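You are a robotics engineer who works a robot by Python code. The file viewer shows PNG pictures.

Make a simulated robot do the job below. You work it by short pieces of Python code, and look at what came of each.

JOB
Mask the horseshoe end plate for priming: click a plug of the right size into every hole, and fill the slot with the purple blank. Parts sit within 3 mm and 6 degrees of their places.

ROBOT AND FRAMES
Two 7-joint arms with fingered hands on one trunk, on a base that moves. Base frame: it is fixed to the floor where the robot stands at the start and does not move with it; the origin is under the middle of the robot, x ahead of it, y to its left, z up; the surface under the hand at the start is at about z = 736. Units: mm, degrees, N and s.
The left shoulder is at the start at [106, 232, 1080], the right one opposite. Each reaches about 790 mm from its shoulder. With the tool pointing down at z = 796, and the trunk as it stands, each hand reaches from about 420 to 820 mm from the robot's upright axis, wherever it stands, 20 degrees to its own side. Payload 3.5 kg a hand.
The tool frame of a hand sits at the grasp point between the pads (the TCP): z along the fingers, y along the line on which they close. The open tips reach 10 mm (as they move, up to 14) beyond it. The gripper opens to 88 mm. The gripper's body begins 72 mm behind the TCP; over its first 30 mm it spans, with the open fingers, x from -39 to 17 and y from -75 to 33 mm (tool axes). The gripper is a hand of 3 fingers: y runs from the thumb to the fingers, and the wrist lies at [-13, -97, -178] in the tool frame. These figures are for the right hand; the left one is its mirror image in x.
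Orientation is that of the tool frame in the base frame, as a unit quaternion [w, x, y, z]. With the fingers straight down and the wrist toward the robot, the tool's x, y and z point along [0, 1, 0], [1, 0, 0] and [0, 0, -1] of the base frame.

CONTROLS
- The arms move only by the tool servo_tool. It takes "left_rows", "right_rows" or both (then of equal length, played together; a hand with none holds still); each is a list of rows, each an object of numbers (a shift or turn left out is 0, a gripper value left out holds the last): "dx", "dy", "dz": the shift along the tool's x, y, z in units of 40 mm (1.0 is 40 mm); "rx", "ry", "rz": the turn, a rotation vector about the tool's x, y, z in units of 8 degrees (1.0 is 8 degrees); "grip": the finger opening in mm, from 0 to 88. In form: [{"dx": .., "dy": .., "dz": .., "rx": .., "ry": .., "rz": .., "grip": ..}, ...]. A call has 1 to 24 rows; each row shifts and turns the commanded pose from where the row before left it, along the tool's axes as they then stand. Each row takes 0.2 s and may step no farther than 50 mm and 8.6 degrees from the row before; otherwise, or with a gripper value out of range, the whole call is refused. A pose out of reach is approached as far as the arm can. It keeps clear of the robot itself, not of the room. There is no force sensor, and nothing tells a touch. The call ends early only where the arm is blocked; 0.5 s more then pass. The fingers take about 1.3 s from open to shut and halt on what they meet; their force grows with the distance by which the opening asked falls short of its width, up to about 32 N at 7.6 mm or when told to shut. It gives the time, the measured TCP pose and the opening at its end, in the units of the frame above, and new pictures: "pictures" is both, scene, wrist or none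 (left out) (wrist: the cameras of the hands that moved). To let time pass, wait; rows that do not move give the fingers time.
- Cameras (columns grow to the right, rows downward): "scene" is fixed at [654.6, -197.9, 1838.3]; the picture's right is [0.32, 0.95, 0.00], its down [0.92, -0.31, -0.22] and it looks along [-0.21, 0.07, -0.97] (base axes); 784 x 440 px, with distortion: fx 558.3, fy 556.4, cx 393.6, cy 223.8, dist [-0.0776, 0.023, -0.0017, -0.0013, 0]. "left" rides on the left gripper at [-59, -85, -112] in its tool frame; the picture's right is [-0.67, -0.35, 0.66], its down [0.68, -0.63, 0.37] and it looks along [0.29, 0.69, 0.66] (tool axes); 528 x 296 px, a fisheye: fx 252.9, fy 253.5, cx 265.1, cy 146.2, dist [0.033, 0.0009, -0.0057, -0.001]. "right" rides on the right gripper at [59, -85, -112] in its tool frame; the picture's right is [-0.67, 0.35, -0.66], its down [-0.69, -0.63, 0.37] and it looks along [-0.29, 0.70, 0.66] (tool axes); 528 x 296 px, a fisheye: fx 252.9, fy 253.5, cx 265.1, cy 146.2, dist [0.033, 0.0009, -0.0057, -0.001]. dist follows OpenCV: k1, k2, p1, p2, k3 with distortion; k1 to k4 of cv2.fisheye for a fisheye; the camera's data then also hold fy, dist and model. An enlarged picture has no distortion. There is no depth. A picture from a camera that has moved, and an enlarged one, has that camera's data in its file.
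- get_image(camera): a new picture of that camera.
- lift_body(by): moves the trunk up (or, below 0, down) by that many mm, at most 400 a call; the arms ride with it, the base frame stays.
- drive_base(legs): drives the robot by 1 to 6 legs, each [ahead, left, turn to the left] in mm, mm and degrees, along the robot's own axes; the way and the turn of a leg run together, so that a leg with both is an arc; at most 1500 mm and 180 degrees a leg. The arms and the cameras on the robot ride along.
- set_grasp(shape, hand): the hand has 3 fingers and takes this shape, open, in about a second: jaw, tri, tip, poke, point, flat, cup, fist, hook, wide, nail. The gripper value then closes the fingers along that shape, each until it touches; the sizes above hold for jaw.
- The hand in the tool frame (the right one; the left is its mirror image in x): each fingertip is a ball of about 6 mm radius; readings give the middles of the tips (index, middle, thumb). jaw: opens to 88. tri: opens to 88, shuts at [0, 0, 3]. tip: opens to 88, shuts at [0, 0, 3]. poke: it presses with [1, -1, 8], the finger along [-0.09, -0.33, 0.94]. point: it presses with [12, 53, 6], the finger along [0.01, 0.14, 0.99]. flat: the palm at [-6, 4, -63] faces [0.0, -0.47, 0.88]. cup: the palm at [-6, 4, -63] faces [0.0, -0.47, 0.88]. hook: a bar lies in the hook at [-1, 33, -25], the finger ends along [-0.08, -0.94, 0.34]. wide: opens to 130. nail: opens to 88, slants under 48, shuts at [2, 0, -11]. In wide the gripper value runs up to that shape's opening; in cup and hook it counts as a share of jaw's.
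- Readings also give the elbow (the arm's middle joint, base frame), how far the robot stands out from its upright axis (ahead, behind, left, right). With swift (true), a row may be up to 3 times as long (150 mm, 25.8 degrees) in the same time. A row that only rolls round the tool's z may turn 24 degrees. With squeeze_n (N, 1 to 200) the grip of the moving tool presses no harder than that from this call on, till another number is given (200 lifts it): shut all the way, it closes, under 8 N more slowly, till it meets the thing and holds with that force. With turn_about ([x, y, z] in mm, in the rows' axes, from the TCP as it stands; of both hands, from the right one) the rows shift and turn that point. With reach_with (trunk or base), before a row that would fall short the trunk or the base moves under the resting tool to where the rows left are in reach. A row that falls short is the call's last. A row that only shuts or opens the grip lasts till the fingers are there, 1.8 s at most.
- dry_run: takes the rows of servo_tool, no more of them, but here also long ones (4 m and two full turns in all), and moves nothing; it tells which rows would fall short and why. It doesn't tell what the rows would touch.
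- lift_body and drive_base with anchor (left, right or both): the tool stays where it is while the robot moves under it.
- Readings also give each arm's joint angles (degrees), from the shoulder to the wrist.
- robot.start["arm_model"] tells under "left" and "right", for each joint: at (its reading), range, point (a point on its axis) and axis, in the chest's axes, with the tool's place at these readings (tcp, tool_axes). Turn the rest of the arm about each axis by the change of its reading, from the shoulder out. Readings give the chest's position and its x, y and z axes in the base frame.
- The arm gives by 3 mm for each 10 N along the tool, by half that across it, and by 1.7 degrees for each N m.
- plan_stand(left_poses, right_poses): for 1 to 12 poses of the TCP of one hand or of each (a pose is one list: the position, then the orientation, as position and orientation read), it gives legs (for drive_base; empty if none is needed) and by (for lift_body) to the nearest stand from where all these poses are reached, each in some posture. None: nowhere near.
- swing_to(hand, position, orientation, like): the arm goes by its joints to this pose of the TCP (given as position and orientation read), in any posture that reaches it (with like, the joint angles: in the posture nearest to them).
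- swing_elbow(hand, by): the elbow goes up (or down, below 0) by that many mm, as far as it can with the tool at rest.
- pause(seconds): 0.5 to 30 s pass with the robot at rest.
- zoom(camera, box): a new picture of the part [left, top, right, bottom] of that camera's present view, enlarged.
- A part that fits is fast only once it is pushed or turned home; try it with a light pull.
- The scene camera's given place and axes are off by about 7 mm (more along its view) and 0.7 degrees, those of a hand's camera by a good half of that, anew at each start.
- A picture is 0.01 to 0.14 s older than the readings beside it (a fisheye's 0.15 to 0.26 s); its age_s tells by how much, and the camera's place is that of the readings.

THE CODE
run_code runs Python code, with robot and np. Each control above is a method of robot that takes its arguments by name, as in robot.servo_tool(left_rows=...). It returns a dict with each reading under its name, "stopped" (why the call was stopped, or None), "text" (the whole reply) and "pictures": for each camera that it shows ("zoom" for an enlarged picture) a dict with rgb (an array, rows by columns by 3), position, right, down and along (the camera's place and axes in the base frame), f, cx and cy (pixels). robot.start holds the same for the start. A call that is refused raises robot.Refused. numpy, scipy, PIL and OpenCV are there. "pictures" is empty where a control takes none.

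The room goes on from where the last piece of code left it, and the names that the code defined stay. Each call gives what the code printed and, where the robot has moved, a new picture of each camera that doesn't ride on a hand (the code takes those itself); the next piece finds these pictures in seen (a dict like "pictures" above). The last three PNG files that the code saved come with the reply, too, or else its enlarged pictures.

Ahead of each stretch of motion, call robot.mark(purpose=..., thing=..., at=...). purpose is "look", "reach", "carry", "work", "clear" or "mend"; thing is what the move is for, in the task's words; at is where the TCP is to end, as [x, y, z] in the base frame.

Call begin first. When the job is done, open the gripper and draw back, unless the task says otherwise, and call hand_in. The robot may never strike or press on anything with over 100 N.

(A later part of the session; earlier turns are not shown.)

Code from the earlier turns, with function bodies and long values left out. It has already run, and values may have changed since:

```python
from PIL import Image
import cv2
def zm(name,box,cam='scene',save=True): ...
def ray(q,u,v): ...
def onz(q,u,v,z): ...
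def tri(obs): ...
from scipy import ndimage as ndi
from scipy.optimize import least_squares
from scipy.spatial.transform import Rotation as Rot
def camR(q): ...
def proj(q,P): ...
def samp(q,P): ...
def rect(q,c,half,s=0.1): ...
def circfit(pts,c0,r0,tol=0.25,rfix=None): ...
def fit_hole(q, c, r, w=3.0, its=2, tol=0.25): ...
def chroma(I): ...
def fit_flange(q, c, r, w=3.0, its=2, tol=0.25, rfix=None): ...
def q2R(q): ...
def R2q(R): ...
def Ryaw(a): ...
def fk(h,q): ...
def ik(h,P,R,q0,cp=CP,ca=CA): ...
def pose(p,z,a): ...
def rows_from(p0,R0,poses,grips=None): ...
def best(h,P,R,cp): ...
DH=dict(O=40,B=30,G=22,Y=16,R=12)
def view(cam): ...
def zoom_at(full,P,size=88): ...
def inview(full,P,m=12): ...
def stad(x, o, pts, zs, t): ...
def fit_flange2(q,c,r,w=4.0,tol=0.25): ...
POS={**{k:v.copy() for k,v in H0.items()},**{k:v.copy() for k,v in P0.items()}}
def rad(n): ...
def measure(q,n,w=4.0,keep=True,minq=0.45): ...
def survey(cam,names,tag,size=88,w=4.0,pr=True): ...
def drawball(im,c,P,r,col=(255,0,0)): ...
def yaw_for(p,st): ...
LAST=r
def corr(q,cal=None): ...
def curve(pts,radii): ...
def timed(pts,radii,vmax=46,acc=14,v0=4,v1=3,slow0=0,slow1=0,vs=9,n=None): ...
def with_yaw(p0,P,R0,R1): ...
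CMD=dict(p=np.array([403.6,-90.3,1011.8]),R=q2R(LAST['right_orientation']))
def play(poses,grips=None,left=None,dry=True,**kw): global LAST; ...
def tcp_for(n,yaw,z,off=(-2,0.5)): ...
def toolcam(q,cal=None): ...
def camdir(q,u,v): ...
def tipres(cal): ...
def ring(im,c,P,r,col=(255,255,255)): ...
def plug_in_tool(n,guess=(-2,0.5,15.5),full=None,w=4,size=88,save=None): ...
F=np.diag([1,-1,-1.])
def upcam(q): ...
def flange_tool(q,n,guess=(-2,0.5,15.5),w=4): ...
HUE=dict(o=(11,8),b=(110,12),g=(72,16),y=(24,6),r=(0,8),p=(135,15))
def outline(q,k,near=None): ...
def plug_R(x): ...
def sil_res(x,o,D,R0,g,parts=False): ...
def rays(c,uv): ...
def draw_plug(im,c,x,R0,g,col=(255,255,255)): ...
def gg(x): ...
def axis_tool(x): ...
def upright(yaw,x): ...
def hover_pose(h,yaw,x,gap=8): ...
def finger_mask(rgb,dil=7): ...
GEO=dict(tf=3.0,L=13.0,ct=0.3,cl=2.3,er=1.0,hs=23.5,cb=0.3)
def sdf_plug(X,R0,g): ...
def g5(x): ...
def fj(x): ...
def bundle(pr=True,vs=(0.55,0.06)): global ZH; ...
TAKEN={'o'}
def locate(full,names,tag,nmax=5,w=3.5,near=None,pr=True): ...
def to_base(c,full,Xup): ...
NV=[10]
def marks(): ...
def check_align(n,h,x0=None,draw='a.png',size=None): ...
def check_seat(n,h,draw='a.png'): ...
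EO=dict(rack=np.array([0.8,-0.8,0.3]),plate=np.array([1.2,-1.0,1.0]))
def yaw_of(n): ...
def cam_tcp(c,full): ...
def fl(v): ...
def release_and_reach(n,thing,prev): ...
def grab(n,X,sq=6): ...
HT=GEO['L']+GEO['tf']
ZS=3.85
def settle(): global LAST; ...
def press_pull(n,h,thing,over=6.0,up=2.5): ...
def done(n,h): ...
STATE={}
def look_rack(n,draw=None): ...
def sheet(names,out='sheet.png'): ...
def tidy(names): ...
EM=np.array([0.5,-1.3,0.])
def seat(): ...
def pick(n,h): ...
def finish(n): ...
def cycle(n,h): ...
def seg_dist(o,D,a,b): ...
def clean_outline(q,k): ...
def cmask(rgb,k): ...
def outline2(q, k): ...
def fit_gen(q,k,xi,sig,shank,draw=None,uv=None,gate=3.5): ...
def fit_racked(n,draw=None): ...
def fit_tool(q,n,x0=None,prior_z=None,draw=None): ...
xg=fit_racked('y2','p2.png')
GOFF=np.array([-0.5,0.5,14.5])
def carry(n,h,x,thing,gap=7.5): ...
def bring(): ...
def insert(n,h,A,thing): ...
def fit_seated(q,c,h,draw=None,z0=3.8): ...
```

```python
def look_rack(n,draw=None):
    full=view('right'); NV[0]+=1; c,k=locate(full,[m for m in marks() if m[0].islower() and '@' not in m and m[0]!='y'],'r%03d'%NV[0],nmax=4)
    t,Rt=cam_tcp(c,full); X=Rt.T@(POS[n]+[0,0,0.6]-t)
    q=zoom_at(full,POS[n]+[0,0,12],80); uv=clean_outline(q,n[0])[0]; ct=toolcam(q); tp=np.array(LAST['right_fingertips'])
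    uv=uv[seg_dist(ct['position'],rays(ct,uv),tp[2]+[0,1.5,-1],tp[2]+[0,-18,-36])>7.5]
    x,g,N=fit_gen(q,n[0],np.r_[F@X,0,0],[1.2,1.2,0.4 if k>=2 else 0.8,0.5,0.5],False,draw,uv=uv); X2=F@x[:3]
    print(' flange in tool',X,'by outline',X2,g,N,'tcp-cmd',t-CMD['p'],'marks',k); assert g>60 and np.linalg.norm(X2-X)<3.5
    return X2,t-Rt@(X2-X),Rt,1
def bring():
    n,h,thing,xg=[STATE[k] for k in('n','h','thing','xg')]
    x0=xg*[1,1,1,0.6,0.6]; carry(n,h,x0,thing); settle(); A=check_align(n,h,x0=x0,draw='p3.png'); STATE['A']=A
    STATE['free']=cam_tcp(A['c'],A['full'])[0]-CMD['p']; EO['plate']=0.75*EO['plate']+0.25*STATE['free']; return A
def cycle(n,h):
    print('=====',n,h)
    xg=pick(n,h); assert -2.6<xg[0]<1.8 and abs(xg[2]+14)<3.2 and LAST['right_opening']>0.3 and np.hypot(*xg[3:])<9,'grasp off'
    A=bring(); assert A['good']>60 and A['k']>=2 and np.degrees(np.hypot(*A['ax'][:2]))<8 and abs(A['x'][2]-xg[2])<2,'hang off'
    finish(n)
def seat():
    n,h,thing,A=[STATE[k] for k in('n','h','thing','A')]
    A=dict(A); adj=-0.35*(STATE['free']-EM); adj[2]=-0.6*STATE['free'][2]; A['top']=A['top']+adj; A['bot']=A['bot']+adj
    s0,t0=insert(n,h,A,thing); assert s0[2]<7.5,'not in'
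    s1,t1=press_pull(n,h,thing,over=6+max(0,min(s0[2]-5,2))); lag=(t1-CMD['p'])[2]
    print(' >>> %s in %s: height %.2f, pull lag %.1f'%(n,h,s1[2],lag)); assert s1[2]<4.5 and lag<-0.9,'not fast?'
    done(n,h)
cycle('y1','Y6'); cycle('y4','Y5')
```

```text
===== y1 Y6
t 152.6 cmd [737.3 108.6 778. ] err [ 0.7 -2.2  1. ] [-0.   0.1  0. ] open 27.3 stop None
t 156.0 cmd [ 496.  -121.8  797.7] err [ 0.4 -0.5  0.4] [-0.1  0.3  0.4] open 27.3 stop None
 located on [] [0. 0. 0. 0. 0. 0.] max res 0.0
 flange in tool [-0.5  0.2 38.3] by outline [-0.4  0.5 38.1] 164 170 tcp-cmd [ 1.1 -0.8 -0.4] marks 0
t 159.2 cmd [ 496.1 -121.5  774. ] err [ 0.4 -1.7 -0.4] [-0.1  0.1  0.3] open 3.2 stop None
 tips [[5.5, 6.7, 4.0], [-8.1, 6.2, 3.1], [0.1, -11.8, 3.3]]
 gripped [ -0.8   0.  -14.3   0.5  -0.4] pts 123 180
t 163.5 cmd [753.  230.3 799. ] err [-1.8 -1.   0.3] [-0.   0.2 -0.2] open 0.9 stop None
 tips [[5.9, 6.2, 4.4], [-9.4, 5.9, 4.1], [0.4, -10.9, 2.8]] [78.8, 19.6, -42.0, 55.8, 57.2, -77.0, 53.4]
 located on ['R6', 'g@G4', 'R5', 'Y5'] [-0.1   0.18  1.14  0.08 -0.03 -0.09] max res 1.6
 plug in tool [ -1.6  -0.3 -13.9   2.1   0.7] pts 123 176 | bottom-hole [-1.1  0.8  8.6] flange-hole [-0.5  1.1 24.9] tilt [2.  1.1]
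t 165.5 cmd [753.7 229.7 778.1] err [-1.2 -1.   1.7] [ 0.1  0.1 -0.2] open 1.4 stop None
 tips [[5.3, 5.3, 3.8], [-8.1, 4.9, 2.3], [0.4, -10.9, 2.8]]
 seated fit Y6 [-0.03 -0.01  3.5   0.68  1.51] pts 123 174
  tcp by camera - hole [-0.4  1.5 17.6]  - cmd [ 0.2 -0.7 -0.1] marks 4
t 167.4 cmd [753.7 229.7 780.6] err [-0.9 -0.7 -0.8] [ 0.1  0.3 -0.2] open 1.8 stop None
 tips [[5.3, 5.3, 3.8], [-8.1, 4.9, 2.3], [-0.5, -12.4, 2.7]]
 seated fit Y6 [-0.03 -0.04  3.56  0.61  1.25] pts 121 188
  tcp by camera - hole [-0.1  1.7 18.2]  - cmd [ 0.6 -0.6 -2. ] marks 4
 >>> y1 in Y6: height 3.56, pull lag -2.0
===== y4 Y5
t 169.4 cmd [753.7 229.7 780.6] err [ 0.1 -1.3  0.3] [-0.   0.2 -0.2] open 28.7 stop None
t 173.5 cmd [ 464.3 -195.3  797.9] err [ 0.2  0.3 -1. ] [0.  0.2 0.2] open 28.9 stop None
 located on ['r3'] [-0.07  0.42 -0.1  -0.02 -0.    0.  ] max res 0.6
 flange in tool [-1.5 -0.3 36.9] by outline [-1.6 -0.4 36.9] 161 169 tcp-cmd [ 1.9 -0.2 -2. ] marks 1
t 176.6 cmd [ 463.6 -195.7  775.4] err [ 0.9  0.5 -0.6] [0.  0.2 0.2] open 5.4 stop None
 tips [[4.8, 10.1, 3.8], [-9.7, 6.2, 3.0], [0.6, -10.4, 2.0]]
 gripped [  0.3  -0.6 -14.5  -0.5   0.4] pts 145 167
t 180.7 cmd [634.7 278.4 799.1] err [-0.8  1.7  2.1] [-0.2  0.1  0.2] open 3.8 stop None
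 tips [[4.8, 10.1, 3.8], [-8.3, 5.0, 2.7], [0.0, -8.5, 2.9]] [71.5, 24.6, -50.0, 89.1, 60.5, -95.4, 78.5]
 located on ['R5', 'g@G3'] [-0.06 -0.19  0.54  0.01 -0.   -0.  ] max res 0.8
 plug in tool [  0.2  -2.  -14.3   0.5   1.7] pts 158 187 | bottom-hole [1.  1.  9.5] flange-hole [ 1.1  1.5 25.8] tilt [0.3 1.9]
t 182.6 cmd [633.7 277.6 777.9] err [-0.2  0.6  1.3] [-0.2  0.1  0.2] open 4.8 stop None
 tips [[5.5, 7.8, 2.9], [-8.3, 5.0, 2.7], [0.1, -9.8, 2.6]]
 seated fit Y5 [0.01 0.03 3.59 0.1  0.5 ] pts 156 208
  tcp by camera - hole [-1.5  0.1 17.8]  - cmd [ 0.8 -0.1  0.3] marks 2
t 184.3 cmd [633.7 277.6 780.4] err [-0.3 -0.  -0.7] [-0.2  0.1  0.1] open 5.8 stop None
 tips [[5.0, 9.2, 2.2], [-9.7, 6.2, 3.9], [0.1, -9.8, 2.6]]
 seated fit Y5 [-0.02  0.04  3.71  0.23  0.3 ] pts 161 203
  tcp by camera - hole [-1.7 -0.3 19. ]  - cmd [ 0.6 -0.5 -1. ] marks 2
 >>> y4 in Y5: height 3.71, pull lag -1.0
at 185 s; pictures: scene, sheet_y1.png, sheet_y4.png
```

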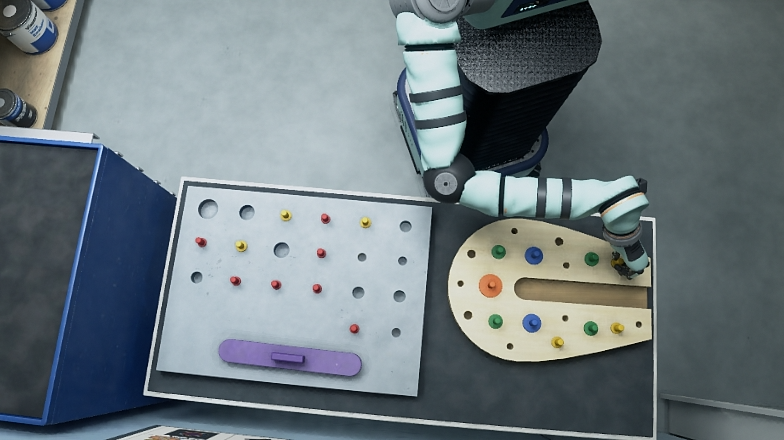

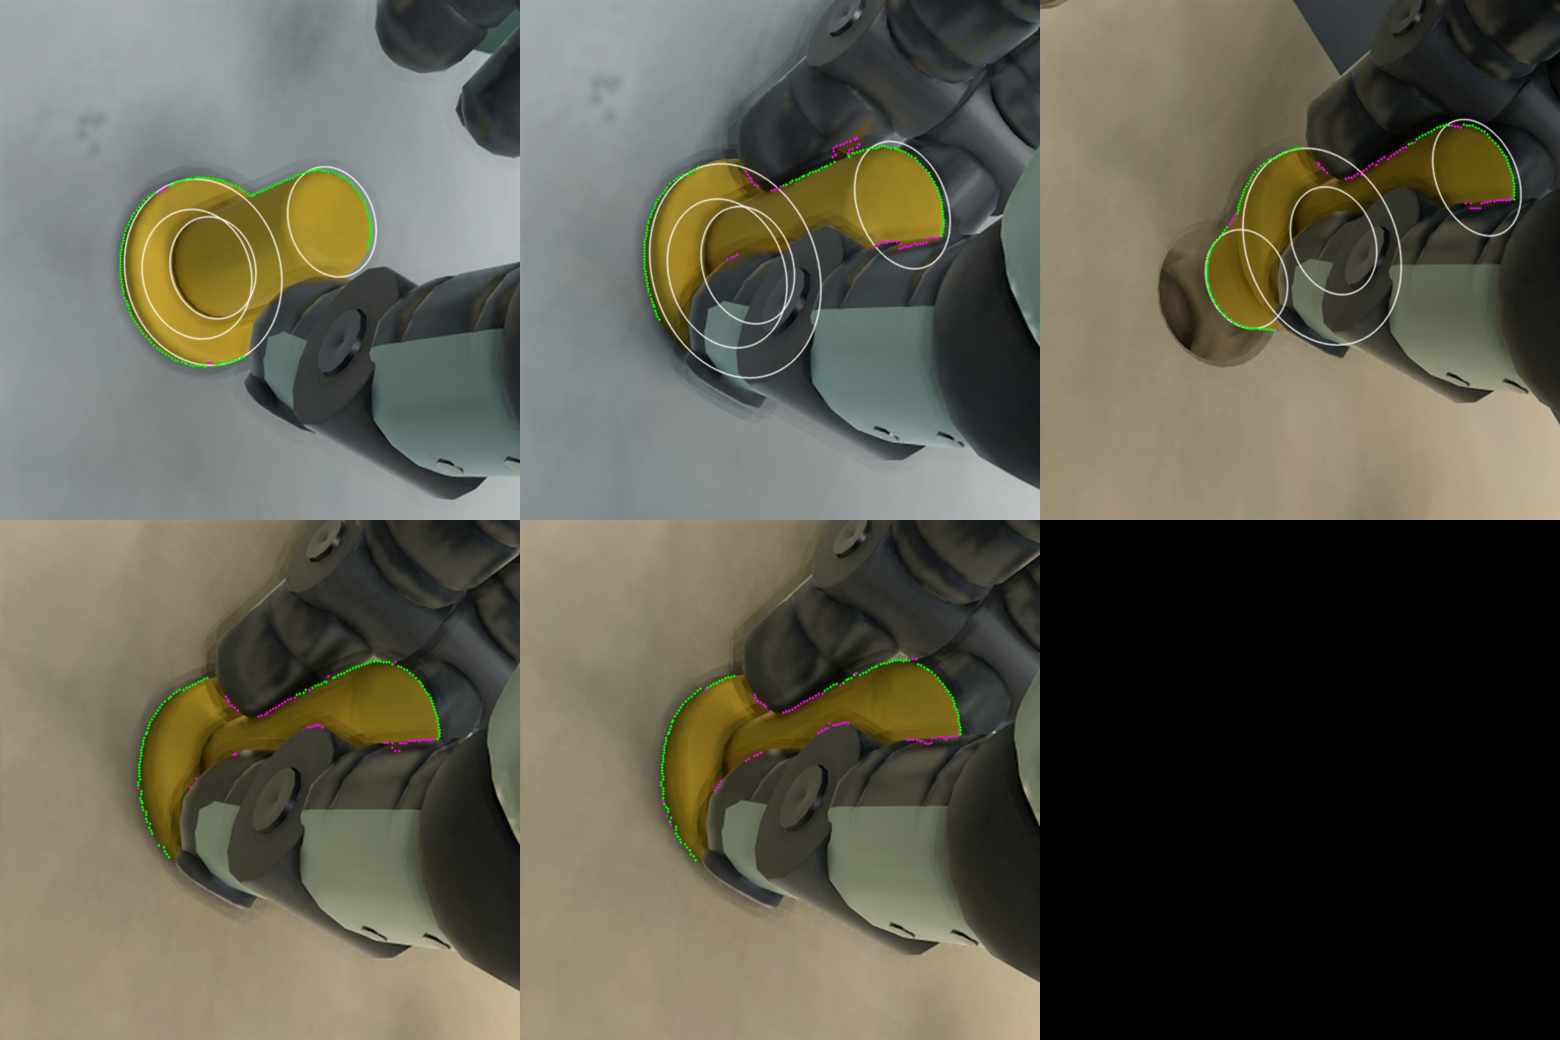

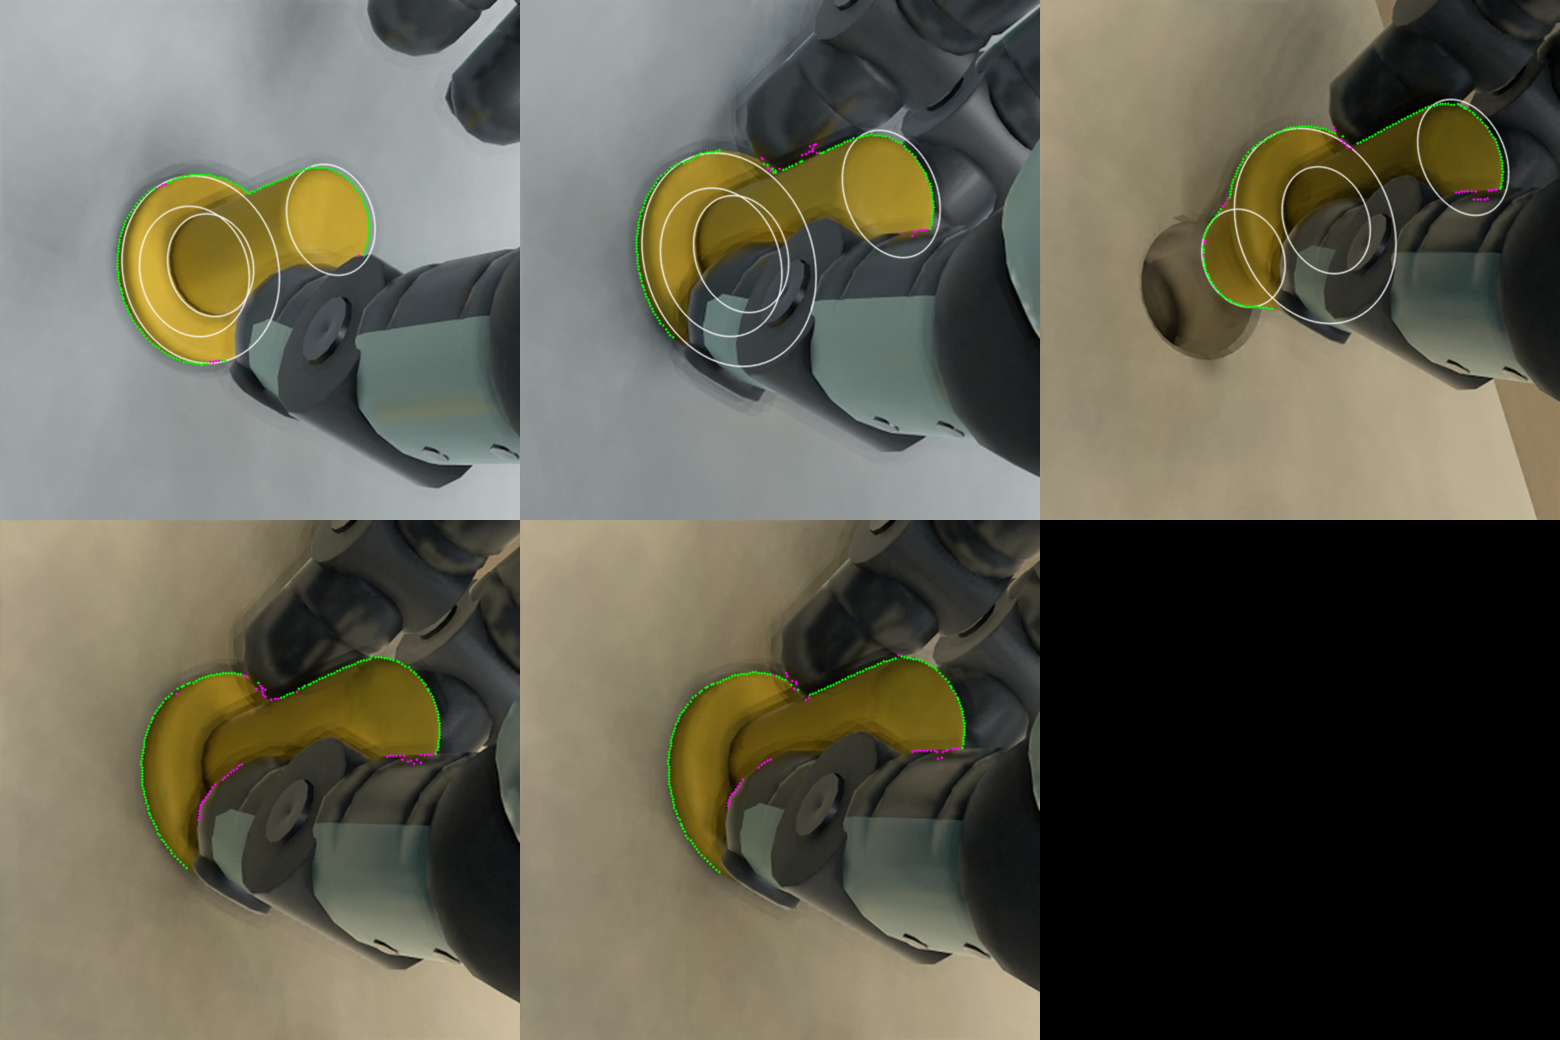

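```python
def own_rim(q,c,h,x):
    cq=dict(q); cq.update({a:c[a] for a in('position','right','down','along')}); r=rad(h); cen=POS[h].copy(); an=np.linspace(0,2*np.pi,150,endpoint=False)
    cu=upcam(q); ct=toolcam(q); tp=np.array(LAST['right_fingertips'])
    for w in (2.2,1.0):
        rs=np.arange(r-w,r+w,0.05); P=np.stack([cen[0]+np.outer(np.cos(an),rs),cen[1]+np.outer(np.sin(an),rs),np.full((150,len(rs)),cen[2])],-1)
        I=samp(cq,P).sum(-1); ok=~np.isnan(I).any(1); G=ndi.gaussian_filter1d(np.nan_to_num(I),2.5,axis=1,order=1); k=G.argmax(1); ok&=(k>1)&(k<len(rs)-2)
        pts=P[np.arange(150),k]; uv=proj(cq,pts); D=rays(cu,uv)
        ok&=sil_res(x,np.tile(cu['position'],(150,1)),D,r,GEO)>1.0; ok&=seg_dist(ct['position'],rays(ct,uv),tp[2],tp[2]+[0,-18,-36])>9
        pts=pts[ok,:2]
        if len(pts)<25: return None
        xy=cen[:2]
        for fsc in (0.6,0.15): xy=least_squares(lambda a:np.hypot(*(pts-a).T)-r,xy,loss='cauchy',f_scale=fsc).x
        cen[:2]=xy
    return cen-POS[h],int((np.abs(np.hypot(*(pts-xy).T)-r)<0.2).sum())
def check_align(n,h,x0=None,draw='a.png',size=None):
    full=view('right'); NV[0]+=1; c,k=locate(full,[m for m in marks() if m!=h],'r%03d'%NV[0])
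    q=plug_in_tool(n,guess=(-2,1,20),size=int(np.clip(DH[h[0]]*2+50,80,130)),full=full); x,g,N=fit_tool(q,n,x0=x0,draw=draw)
    rim=own_rim(q,c,h,x); print(' own rim',rim)
    if k<2 and rim is not None and rim[1]>35 and np.linalg.norm(rim[0])<2.5:
        c=dict(c); c['position']=c['position']-rim[0]*(0.9 if k==0 else 0.4); k=2
    top=to_base(c,full,x[:3]); bot=to_base(c,full,x[:3]-plug_R(x)[:,2]*HT); ax=(top-bot)/np.linalg.norm(top-bot)
    print(' plug in tool',x,'pts',g,N,'| bottom-hole',bot-POS[h],'flange-hole',top-POS[h],'tilt',np.degrees(ax[:2]))
    return dict(x=x,top=top-POS[h],bot=bot-POS[h],ax=ax,c=c,full=full,q=q,good=g,N=N,k=k)
cycle('y3','Y3'); cycle('y5','Y1'); cycle('y6','Y2')
```

```text
===== y3 Y3
t 186.2 cmd [633.7 277.6 780.4] err [ 0.6 -1.5  1. ] [-0.2  0.1  0.1] open 26.3 stop None
t 189.8 cmd [ 399.6 -167.5  798.4] err [ 0.6 -2.6  0.1] [-0.  -0.2  0.2] open 26.5 stop None
 located on ['r2', 'r1'] [ 0.44  0.48 -0.22 -0.02  0.06  0.05] max res 0.8
 flange in tool [ 0.6 -0.3 38.3] by outline [ 0.8 -0.3 38.2] 173 179 tcp-cmd [ 1.4 -2.  -1.1] marks 2
t 192.9 cmd [ 399.6 -166.4  774.7] err [-1.2 -0.2 -0.7] [-0.  -0.2  0.2] open 6.9 stop None
 tips [[5.0, 8.7, 3.0], [-8.9, 8.8, 2.9], [0.1, -9.0, 1.8]]
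 gripped [ -0.4  -1.1 -13.4   0.    3.4] pts 93 175
t 197.1 cmd [556.8 186.2 797.5] err [ 3.1 -0.5 -1.5] [-0.   0.2  0.2] open 4.3 stop None
 tips [[5.0, 8.7, 3.0], [-9.1, 8.3, 3.4], [0.9, -7.8, 1.5]] [59.3, 42.0, -47.9, 116.6, 64.6, -103.0, 88.9]
 located on ['b@B1', 'g@G3', 'y@Y5', 'R5', 'y@Y6'] [ 0.74  0.15  0.28 -0.05  0.03 -0.13] max res 1.6
 own rim (array([ 0. , -0.1,  0. ]), 58)
 plug in tool [ -1.3  -2.1 -13.4   1.1   1.7] pts 137 187 | bottom-hole [ 2.8 -0.3  5.7] flange-hole [ 3.   0.3 22. ] tilt [0.8 2. ]
t 199.1 cmd [554.7 186.6 778.3] err [-0.3 -1.   1.2] [-0.1  0.1  0.2] open 5.9 stop None
 tips [[5.0, 8.7, 3.0], [-9.1, 8.3, 3.4], [-0.5, -8.1, 2.1]]
 seated fit Y3 [0.04 0.09 3.63 0.04 0.35] pts 138 186
  tcp by camera - hole [-3.5  0.9 17.8]  - cmd [ 0.7 -0.8 -0.1] marks 5
t 201.0 cmd [554.7 186.6 780.8] err [-0.8 -0.6 -1.2] [-0.   0.3  0.2] open 6.8 stop None
 tips [[5.0, 8.7, 3.0], [-10.7, 9.3, 3.4], [-0.5, -8.1, 2.1]]
 seated fit Y3 [0.04 0.12 3.62 0.11 0.57] pts 144 190
  tcp by camera - hole [-3.9  1.3 18.9]  - cmd [ 0.2 -0.4 -1.5] marks 5
 >>> y3 in Y3: height 3.62, pull lag -1.5
===== y5 Y1
t 202.9 cmd [554.7 186.6 780.8] err [-1.7 -0.9 -0.5] [-0.   0.2  0.2] open 27.4 stop None
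t 207.2 cmd [ 335.8 -314.2  798.5] err [-0.2 -0.1 -0. ] [-0.1  0.4  0.2] open 27.3 stop None
 located on ['r2', 'r3', 'r5', 'r4'] [ 1.11  0.58  1.04  0.02  0.06 -0.08] max res 1.6
 flange in tool [-1.1  1.8 38.4] by outline [-1.   1.7 38.4] 167 172 tcp-cmd [ 0.5  0.2 -1.1] marks 4
t 210.3 cmd [ 336.5 -314.9  774.7] err [-0.1 -0.8  1.5] [-0.1  0.4  0.2] open 3.3 stop None
 tips [[6.2, 5.7, 4.6], [-8.7, 4.4, 3.6], [-0.1, -12.2, 2.9]]
 gripped [  0.3   1.4 -14.9  -2.9  -0.3] pts 148 159
t 213.9 cmd [527.4  10.3 799.4] err [ 1.3 -0.3 -0.6] [ 0.1  0.1 -0.1] open 3.2 stop None
 tips [[5.2, 5.0, 4.4], [-8.7, 4.4, 3.6], [0.5, -10.9, 2.0]] [-51.5, 143.7, 40.3, 122.2, 49.9, -44.4, 118.5]
 located on ['g@G1', 'o@O', 'R1', 'b@B1', 'g@G2'] [ 0.56  0.1   0.57  0.08  0.03 -0.05] max res 1.1
 own rim (array([ 0.1, -0.1,  0. ]), 75)
 plug in tool [ -2.    1.2 -14.5   2.1   2.2] pts 150 178 | bottom-hole [ 0.8 -3.3  8.3] flange-hole [ 1.4 -2.7 24.5] tilt [2.2 2.2]
t 216.1 cmd [526.3  12.6 778.8] err [ 0.5 -0.6  1.3] [ 0.1  0.4 -0.1] open 3.1 stop None
 tips [[5.1, 4.2, 3.6], [-8.7, 4.4, 3.6], [0.0, -11.8, 1.9]]
 seated fit Y1 [-0.02 -0.01  3.59  0.7   0.89] pts 140 187
  tcp by camera - hole [ 0.3  1.9 18.7]  - cmd [ 1.3 -1.   0.2] marks 5
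t 218.0 cmd [526.3  12.6 781.3] err [ 0.3 -1.9  0.9] [ 0.2  0.3 -0.3] open 4.0 stop None
 tips [[5.0, 3.9, 4.2], [-9.2, 7.4, 3.9], [0.1, -11.2, 2.4]]
 seated fit Y1 [-0.11 -0.15  7.91  3.8  -1.17] pts 61 173
  tcp by camera - hole [-0.6  1.2 20.7]  - cmd [ 0.4 -1.7 -0.2] marks 5
 >>> y5 in Y1: height 7.91, pull lag -0.2
Traceback (most recent call last):
  File "code56", line 25, in <module>
    cycle('y3','Y3'); cycle('y5','Y1'); cycle('y6','Y2')
                      ~~~~~^^^^^^^^^^^
  File "code55", line 18, in cycle
    finish(n)
    ~~~~~~^^^
  File "code48", line 18, in finish
    seat(); sheet(['p1.png','p2.png','p3.png','b.png','c.png'],'sheet_%s.png'%n)
    ~~~~^^
  File "code55", line 24, in seat
    print(' >>> %s in %s: height %.2f, pull lag %.1f'%(n,h,s1[2],lag)); assert s1[2]<4.5 and lag<-0.9,'not fast?'
                                                                               ^^^^^^^^^^^^^^^^^^^^^^
AssertionError: not fast?
at 218 s; pictures: scene, p3.png, b.png, c.png
```

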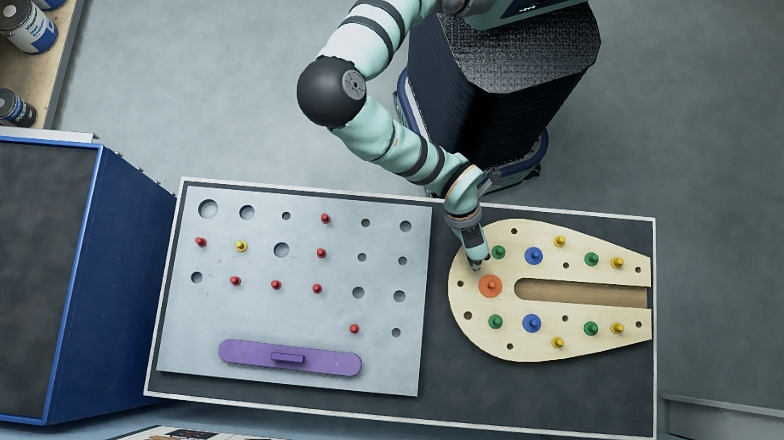

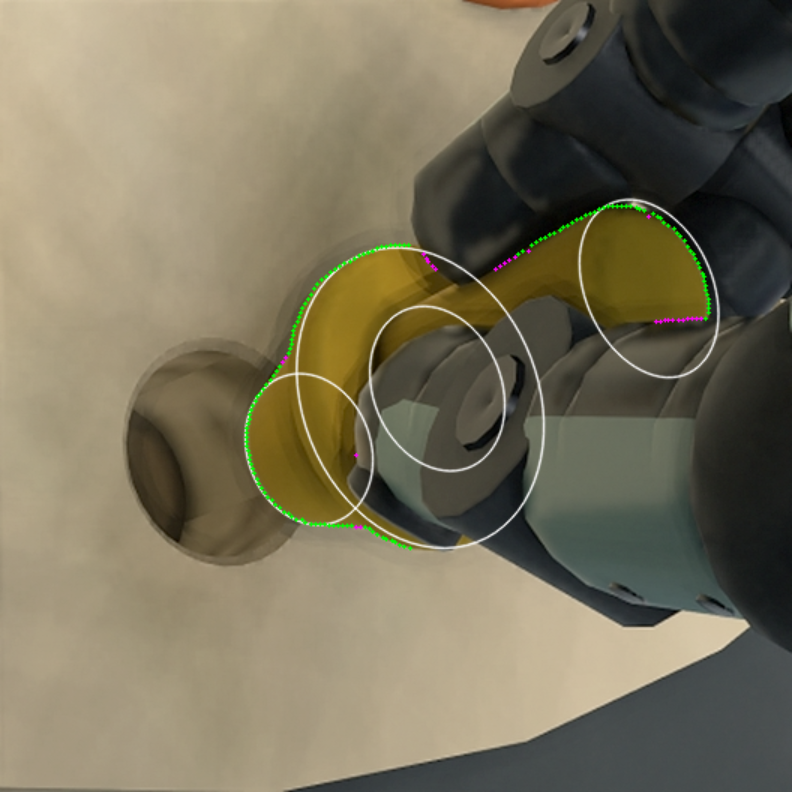

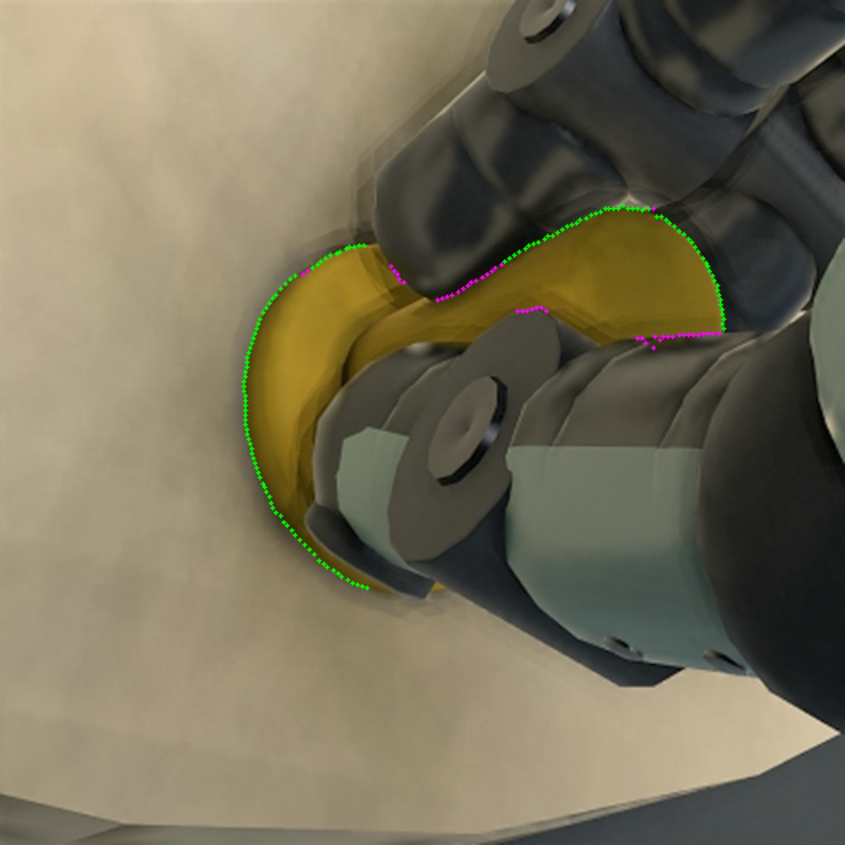

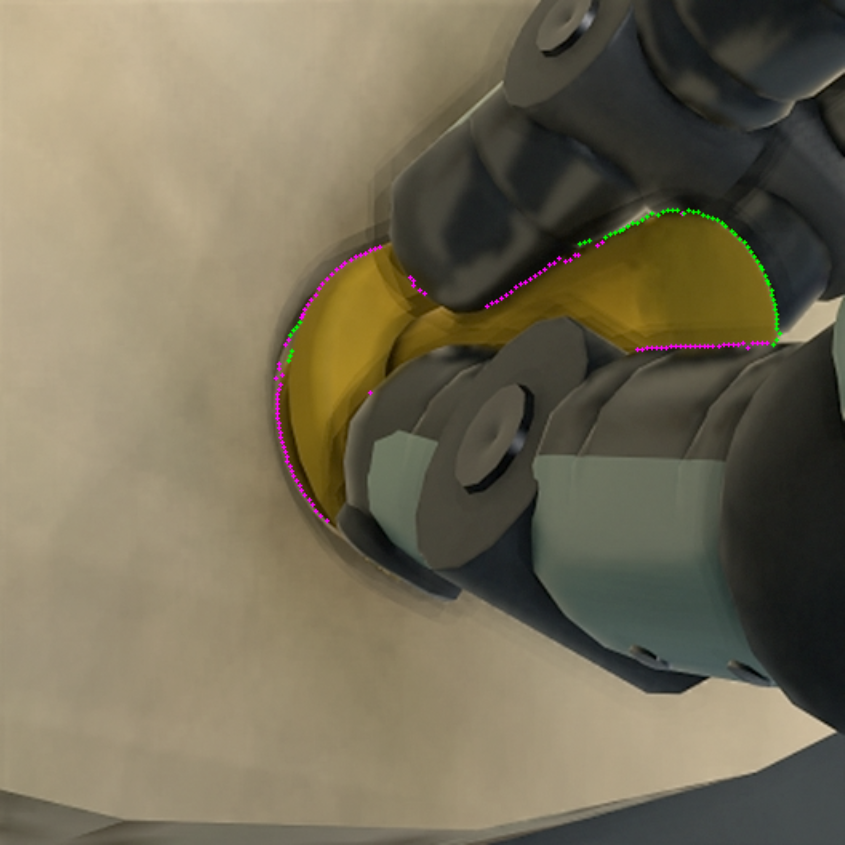

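```python
n,h,thing='y5','Y1','yellow plug'; p0=CMD['p'].copy(); R=CMD['R']
robot.mark(purpose='mend',thing=thing,at=fl(p0+[0,0,-4]))
r=play([(p0+[0,0,z],R) for z in (3,8,11.5,12.5)]); r=settle(); print(r['right_fingertips'])
A=check_align(n,h,x0=np.array([-2,0.5,-12.8,2,2.]),draw='p3.png'); STATE['A']=A
STATE['free']=cam_tcp(A['c'],A['full'])[0]-CMD['p']; print(STATE['free'])
```

```text
t 219.5 cmd [526.3  12.6 793.8] err [ 1.8 -1.6  1.2] [ 0.2  0.3 -0.1] open 4.0 stop None
[[5.0, 3.9, 4.2], [-9.0, 5.6, 3.1], [1.6, -11.5, 3.0]]
 located on ['g@G1', 'o@O', 'R1', 'b@B1', 'g@G2'] [-1.52  1.06 -0.49 -0.06  0.02  0.04] max res 2.2
 own rim (array([ 0.1, -0.2,  0. ]), 56)
 plug in tool [ -3.1   2.1 -12.9   6.6   1.1] pts 90 205 | bottom-hole [-2.8 -1.2  3.7] flange-hole [-1.4 -1.4 19.9] tilt [ 5.2 -0.8]
[ 1.4 -1.6 -0.4]
at 220 s; pictures: scene, p3.png
```

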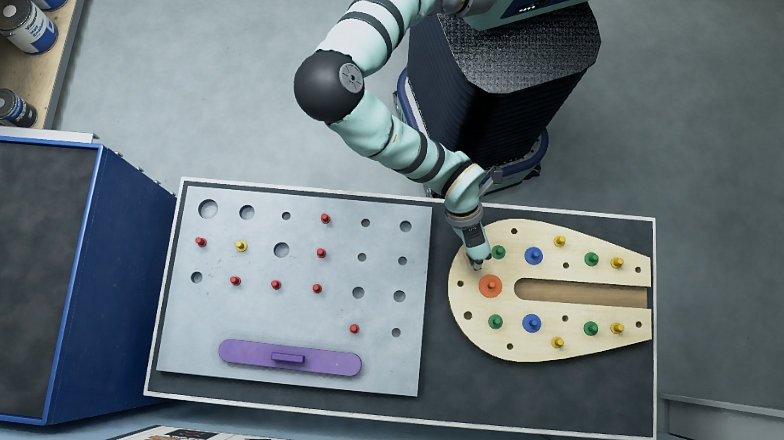

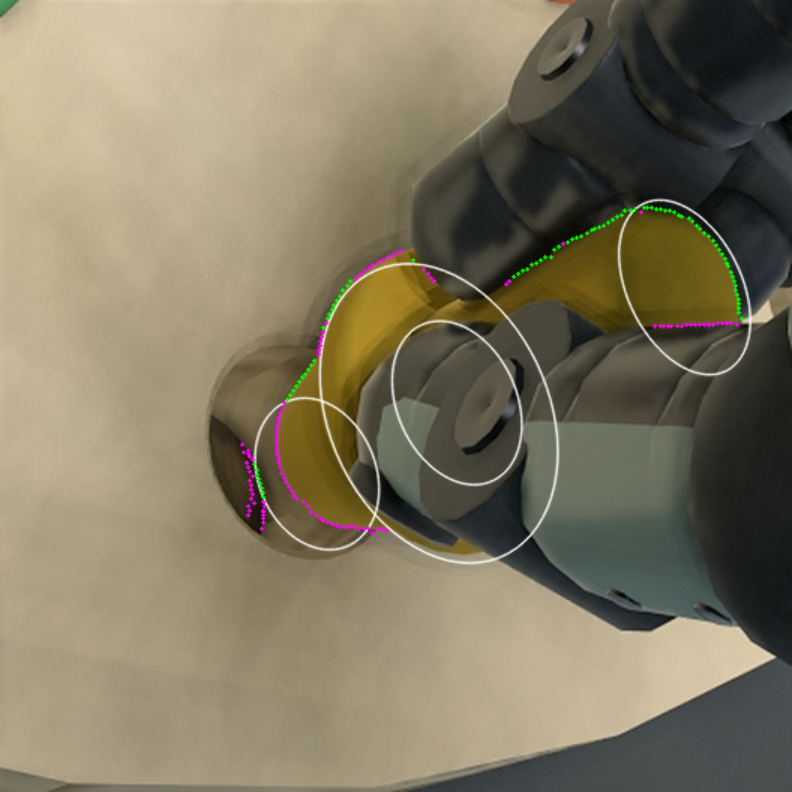

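```python
def cmask(rgb,k):
    hsv=cv2.cvtColor(cv2.GaussianBlur(rgb,(0,0),1.0),cv2.COLOR_RGB2HSV).astype(int); h0,dh=HUE[k]
    d=np.abs((hsv[...,0]-h0+90)%180-90); smin=dict(o=140,b=130,g=100,y=170,r=125,p=70)[k]
    m=((d<=dh)&(hsv[...,1]>smin)&(hsv[...,2]>(30 if k=='y' else 11))).astype(np.uint8)
    m=cv2.morphologyEx(m,cv2.MORPH_OPEN,np.ones((5,5),np.uint8)); nl,lab,st,_=cv2.connectedComponentsWithStats(m)
    return np.isin(lab,[i for i in range(1,nl) if st[i,4]>900])
def fit_tool(q,n,x0=None,prior_z=None,draw=None):
    x,g,N=fit_gen(q,n[0],x0,[1.5,1.5,0.7,5,5],True,draw)
    if g<0.68*N:
        alts=[(g,np.array(x0,float))]
        for d in ([-1.5,0,0,0,5],[1.5,0,0,0,-5],[0,1.5,0,5,0],[0,-1.5,0,-5,0]):
            xa=np.array(x0,float)+d; alts.append((fit_gen(q,n[0],xa,[2,2,0.7,6,6],True)[1],xa))
        x,g,N=fit_gen(q,n[0],max(alts,key=lambda a:a[0])[1],[2,2,0.7,6,6],True,draw)
    return x,g,N
A=check_align(n,h,x0=np.array([-3,0.5,-13.2,2,5.]),draw='p3.png'); STATE['A']=A
```

```text
located on ['g@G1', 'o@O', 'R1', 'b@B1', 'g@G2'] [-1.52  1.06 -0.52 -0.06  0.02  0.03] max res 2.2
 own rim (array([ 0.1, -0.2,  0. ]), 56)
 plug in tool [ -3.3   0.9 -12.7   1.6   2.7] pts 127 171 | bottom-hole [-0.3 -1.8  3.9] flange-hole [-0.2 -1.5 20.2] tilt [0.3 0.8]
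at 220 s; pictures: p3.png
```

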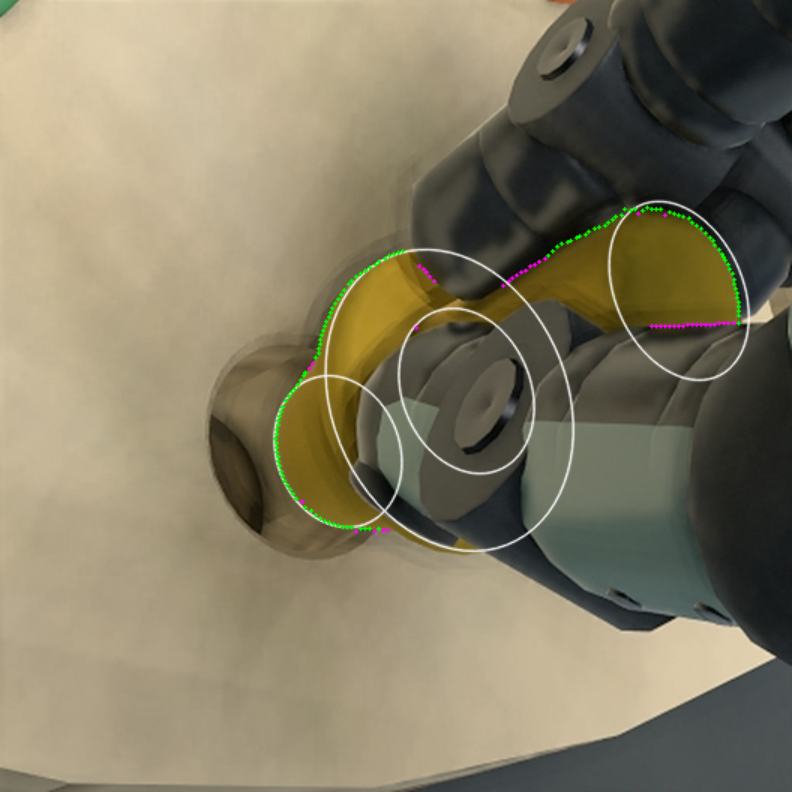

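```python
A['top'][1]+=0.5;A['bot'][1]+=0.5
s0,t0=insert(n,h,A,thing); assert s0[2]<7.5
p0=CMD['p'].copy(); R=CMD['R']; robot.mark(purpose='work',thing=thing,at=fl(p0))
r=play([(p0+[0,0,z],R) for z in (-3,-6,-8)],dry=False); r=settle(); print(r['right_fingertips']); check_seat(n,h,draw='a.png')
r=play([(p0+[0,0,z],R) for z in (-3,1.0)],dry=False); r=settle(); print(r['right_fingertips']); s1,t1=check_seat(n,h,draw='c.png')
```

```text
t 221.3 cmd [526.6  13.8 777.5] err [ 1.4 -1.4  1.9] [0.  0.3 0.1] open 3.8 stop None
 tips [[5.0, 3.9, 4.2], [-9.9, 6.6, 3.0], [1.6, -11.5, 3.0]]
 seated fit Y1 [-0.09 -0.15  4.6   1.24 -0.24] pts 91 152
  tcp by camera - hole [-0.6  2.7 18.1]  - cmd [ 0.2 -1.3  1. ] marks 5
t 222.5 cmd [526.6  13.8 769.5] err [ 1.6 -0.3  5.4] [ 0.  -0.  -0.1] open 5.2 stop None
[[4.3, 3.0, 2.6], [-9.0, 6.2, 3.3], [1.6, -11.5, 3.0]]
 seated fit Y1 [0.01 0.03 3.56 0.33 0.81] pts 103 146
  tcp by camera - hole [ 0.6  3.3 14.2]  - cmd [ 1.4 -0.8  5. ] marks 5
t 223.9 cmd [526.6  13.8 778.5] err [ 0.6 -1.7 -0.9] [ 0.1  0.4 -0.1] open 3.2 stop None
[[4.5, 4.3, 3.2], [-9.6, 5.9, 2.7], [1.6, -11.5, 3.0]]
 seated fit Y1 [-0.01  0.01  3.65  0.51  0.68] pts 97 148
  tcp by camera - hole [ 0.1  3.1 16.3]  - cmd [ 0.8 -1.  -1.8] marks 5
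at 224 s; pictures: scene, b.png, a.png, c.png
```

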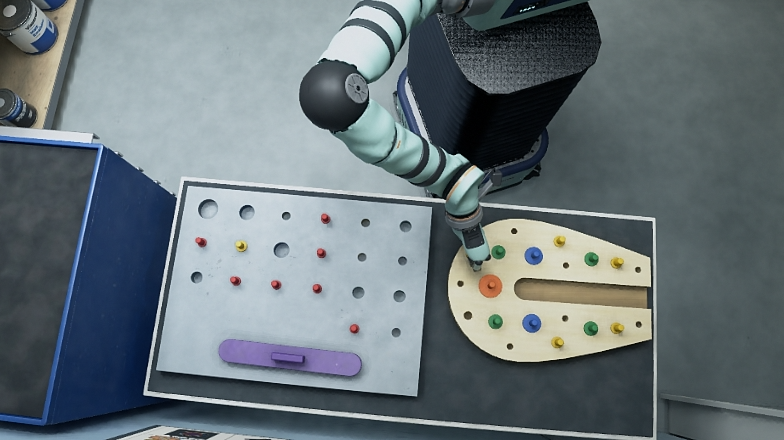

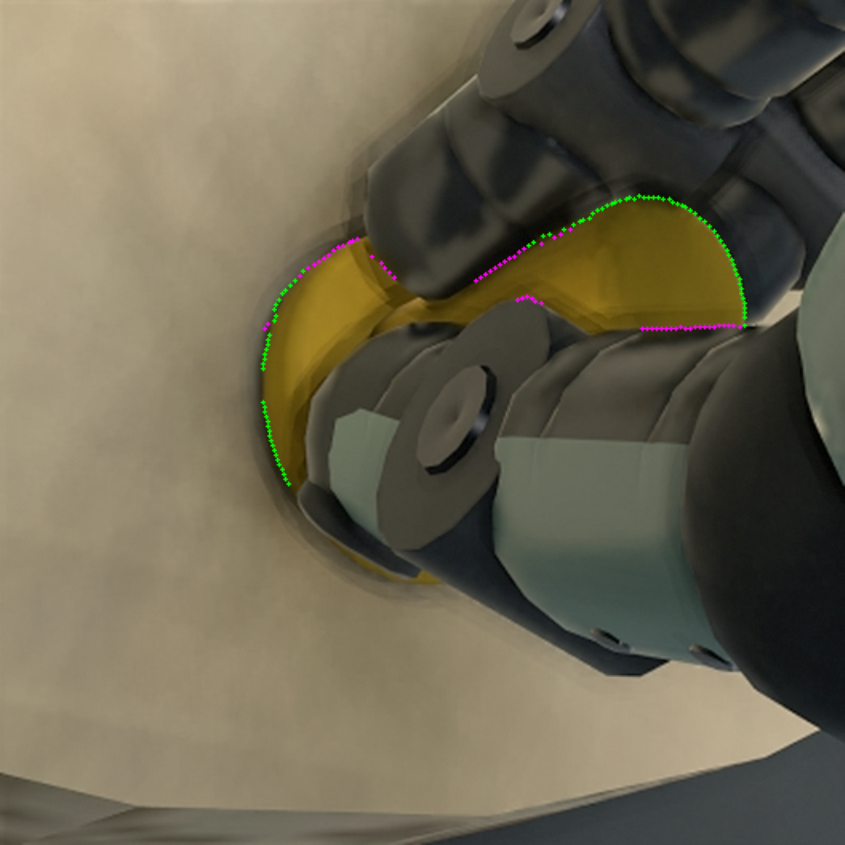

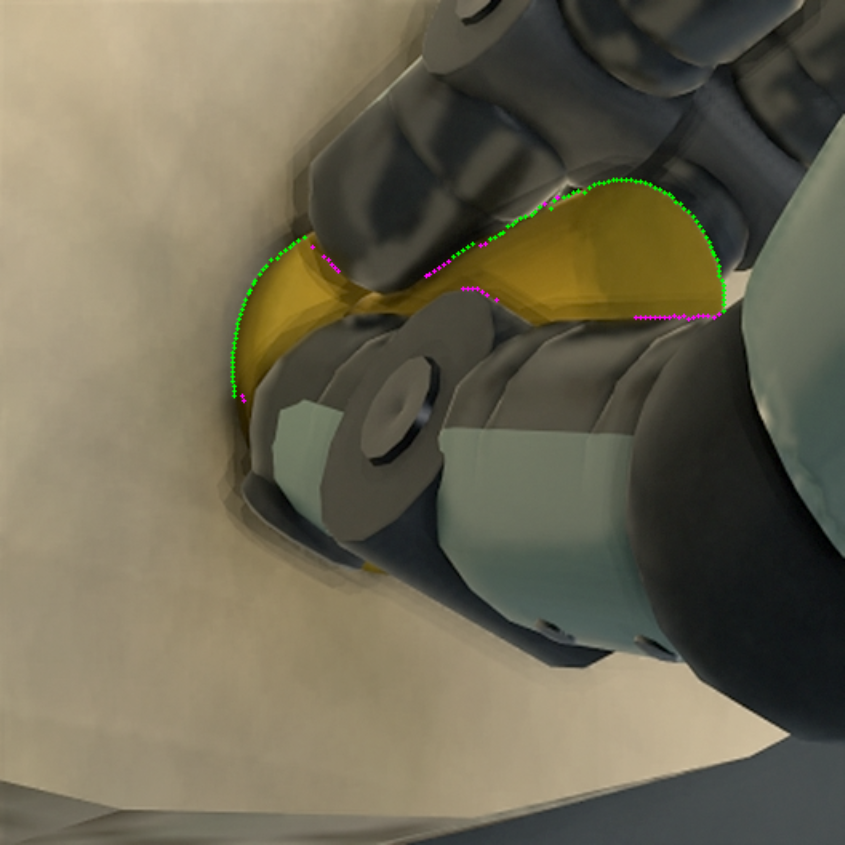

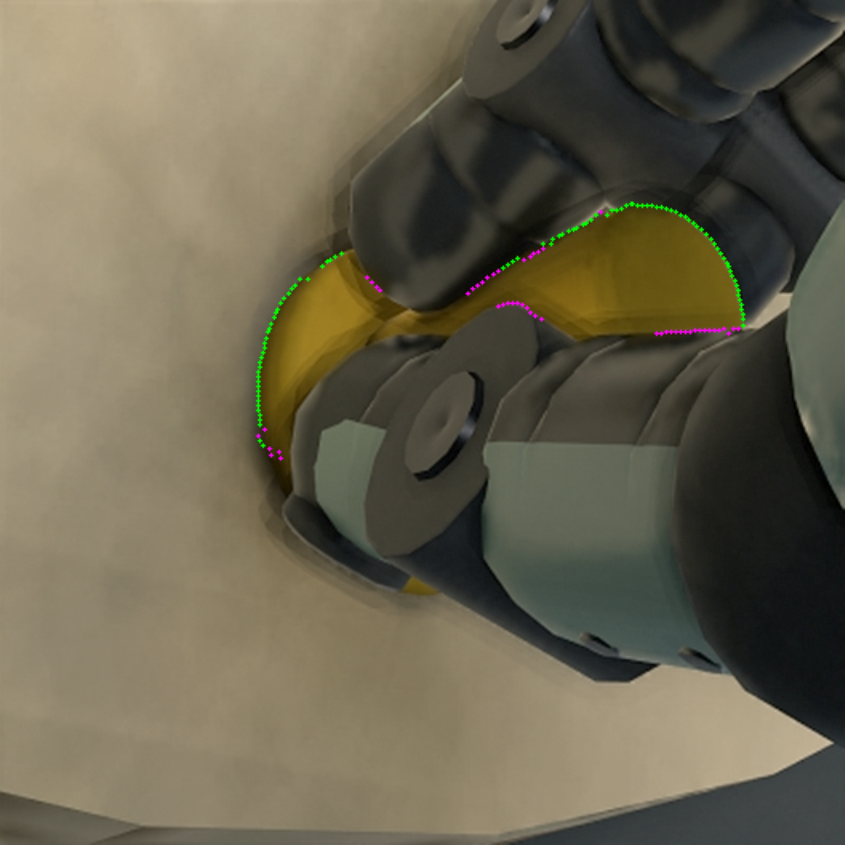

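```python
r=play([(p0+[0,0,2.6],R)],dry=False); r=settle(); print(r['right_fingertips']); s1,t1=check_seat(n,h,draw='c.png')
```

```text
t 224.9 cmd [526.6  13.8 780.1] err [ 0.4 -1.3 -2. ] [ 0.1  0.4 -0.1] open 3.1 stop None
[[4.6, 4.3, 3.9], [-9.6, 7.3, 3.5], [0.7, -10.9, 2.7]]
 seated fit Y1 [-0.04 -0.04  3.89  0.56  0.71] pts 103 158
  tcp by camera - hole [-0.4  2.8 17.7]  - cmd [ 0.4 -1.3 -2. ] marks 5
at 225 s; pictures: scene, c.png
```

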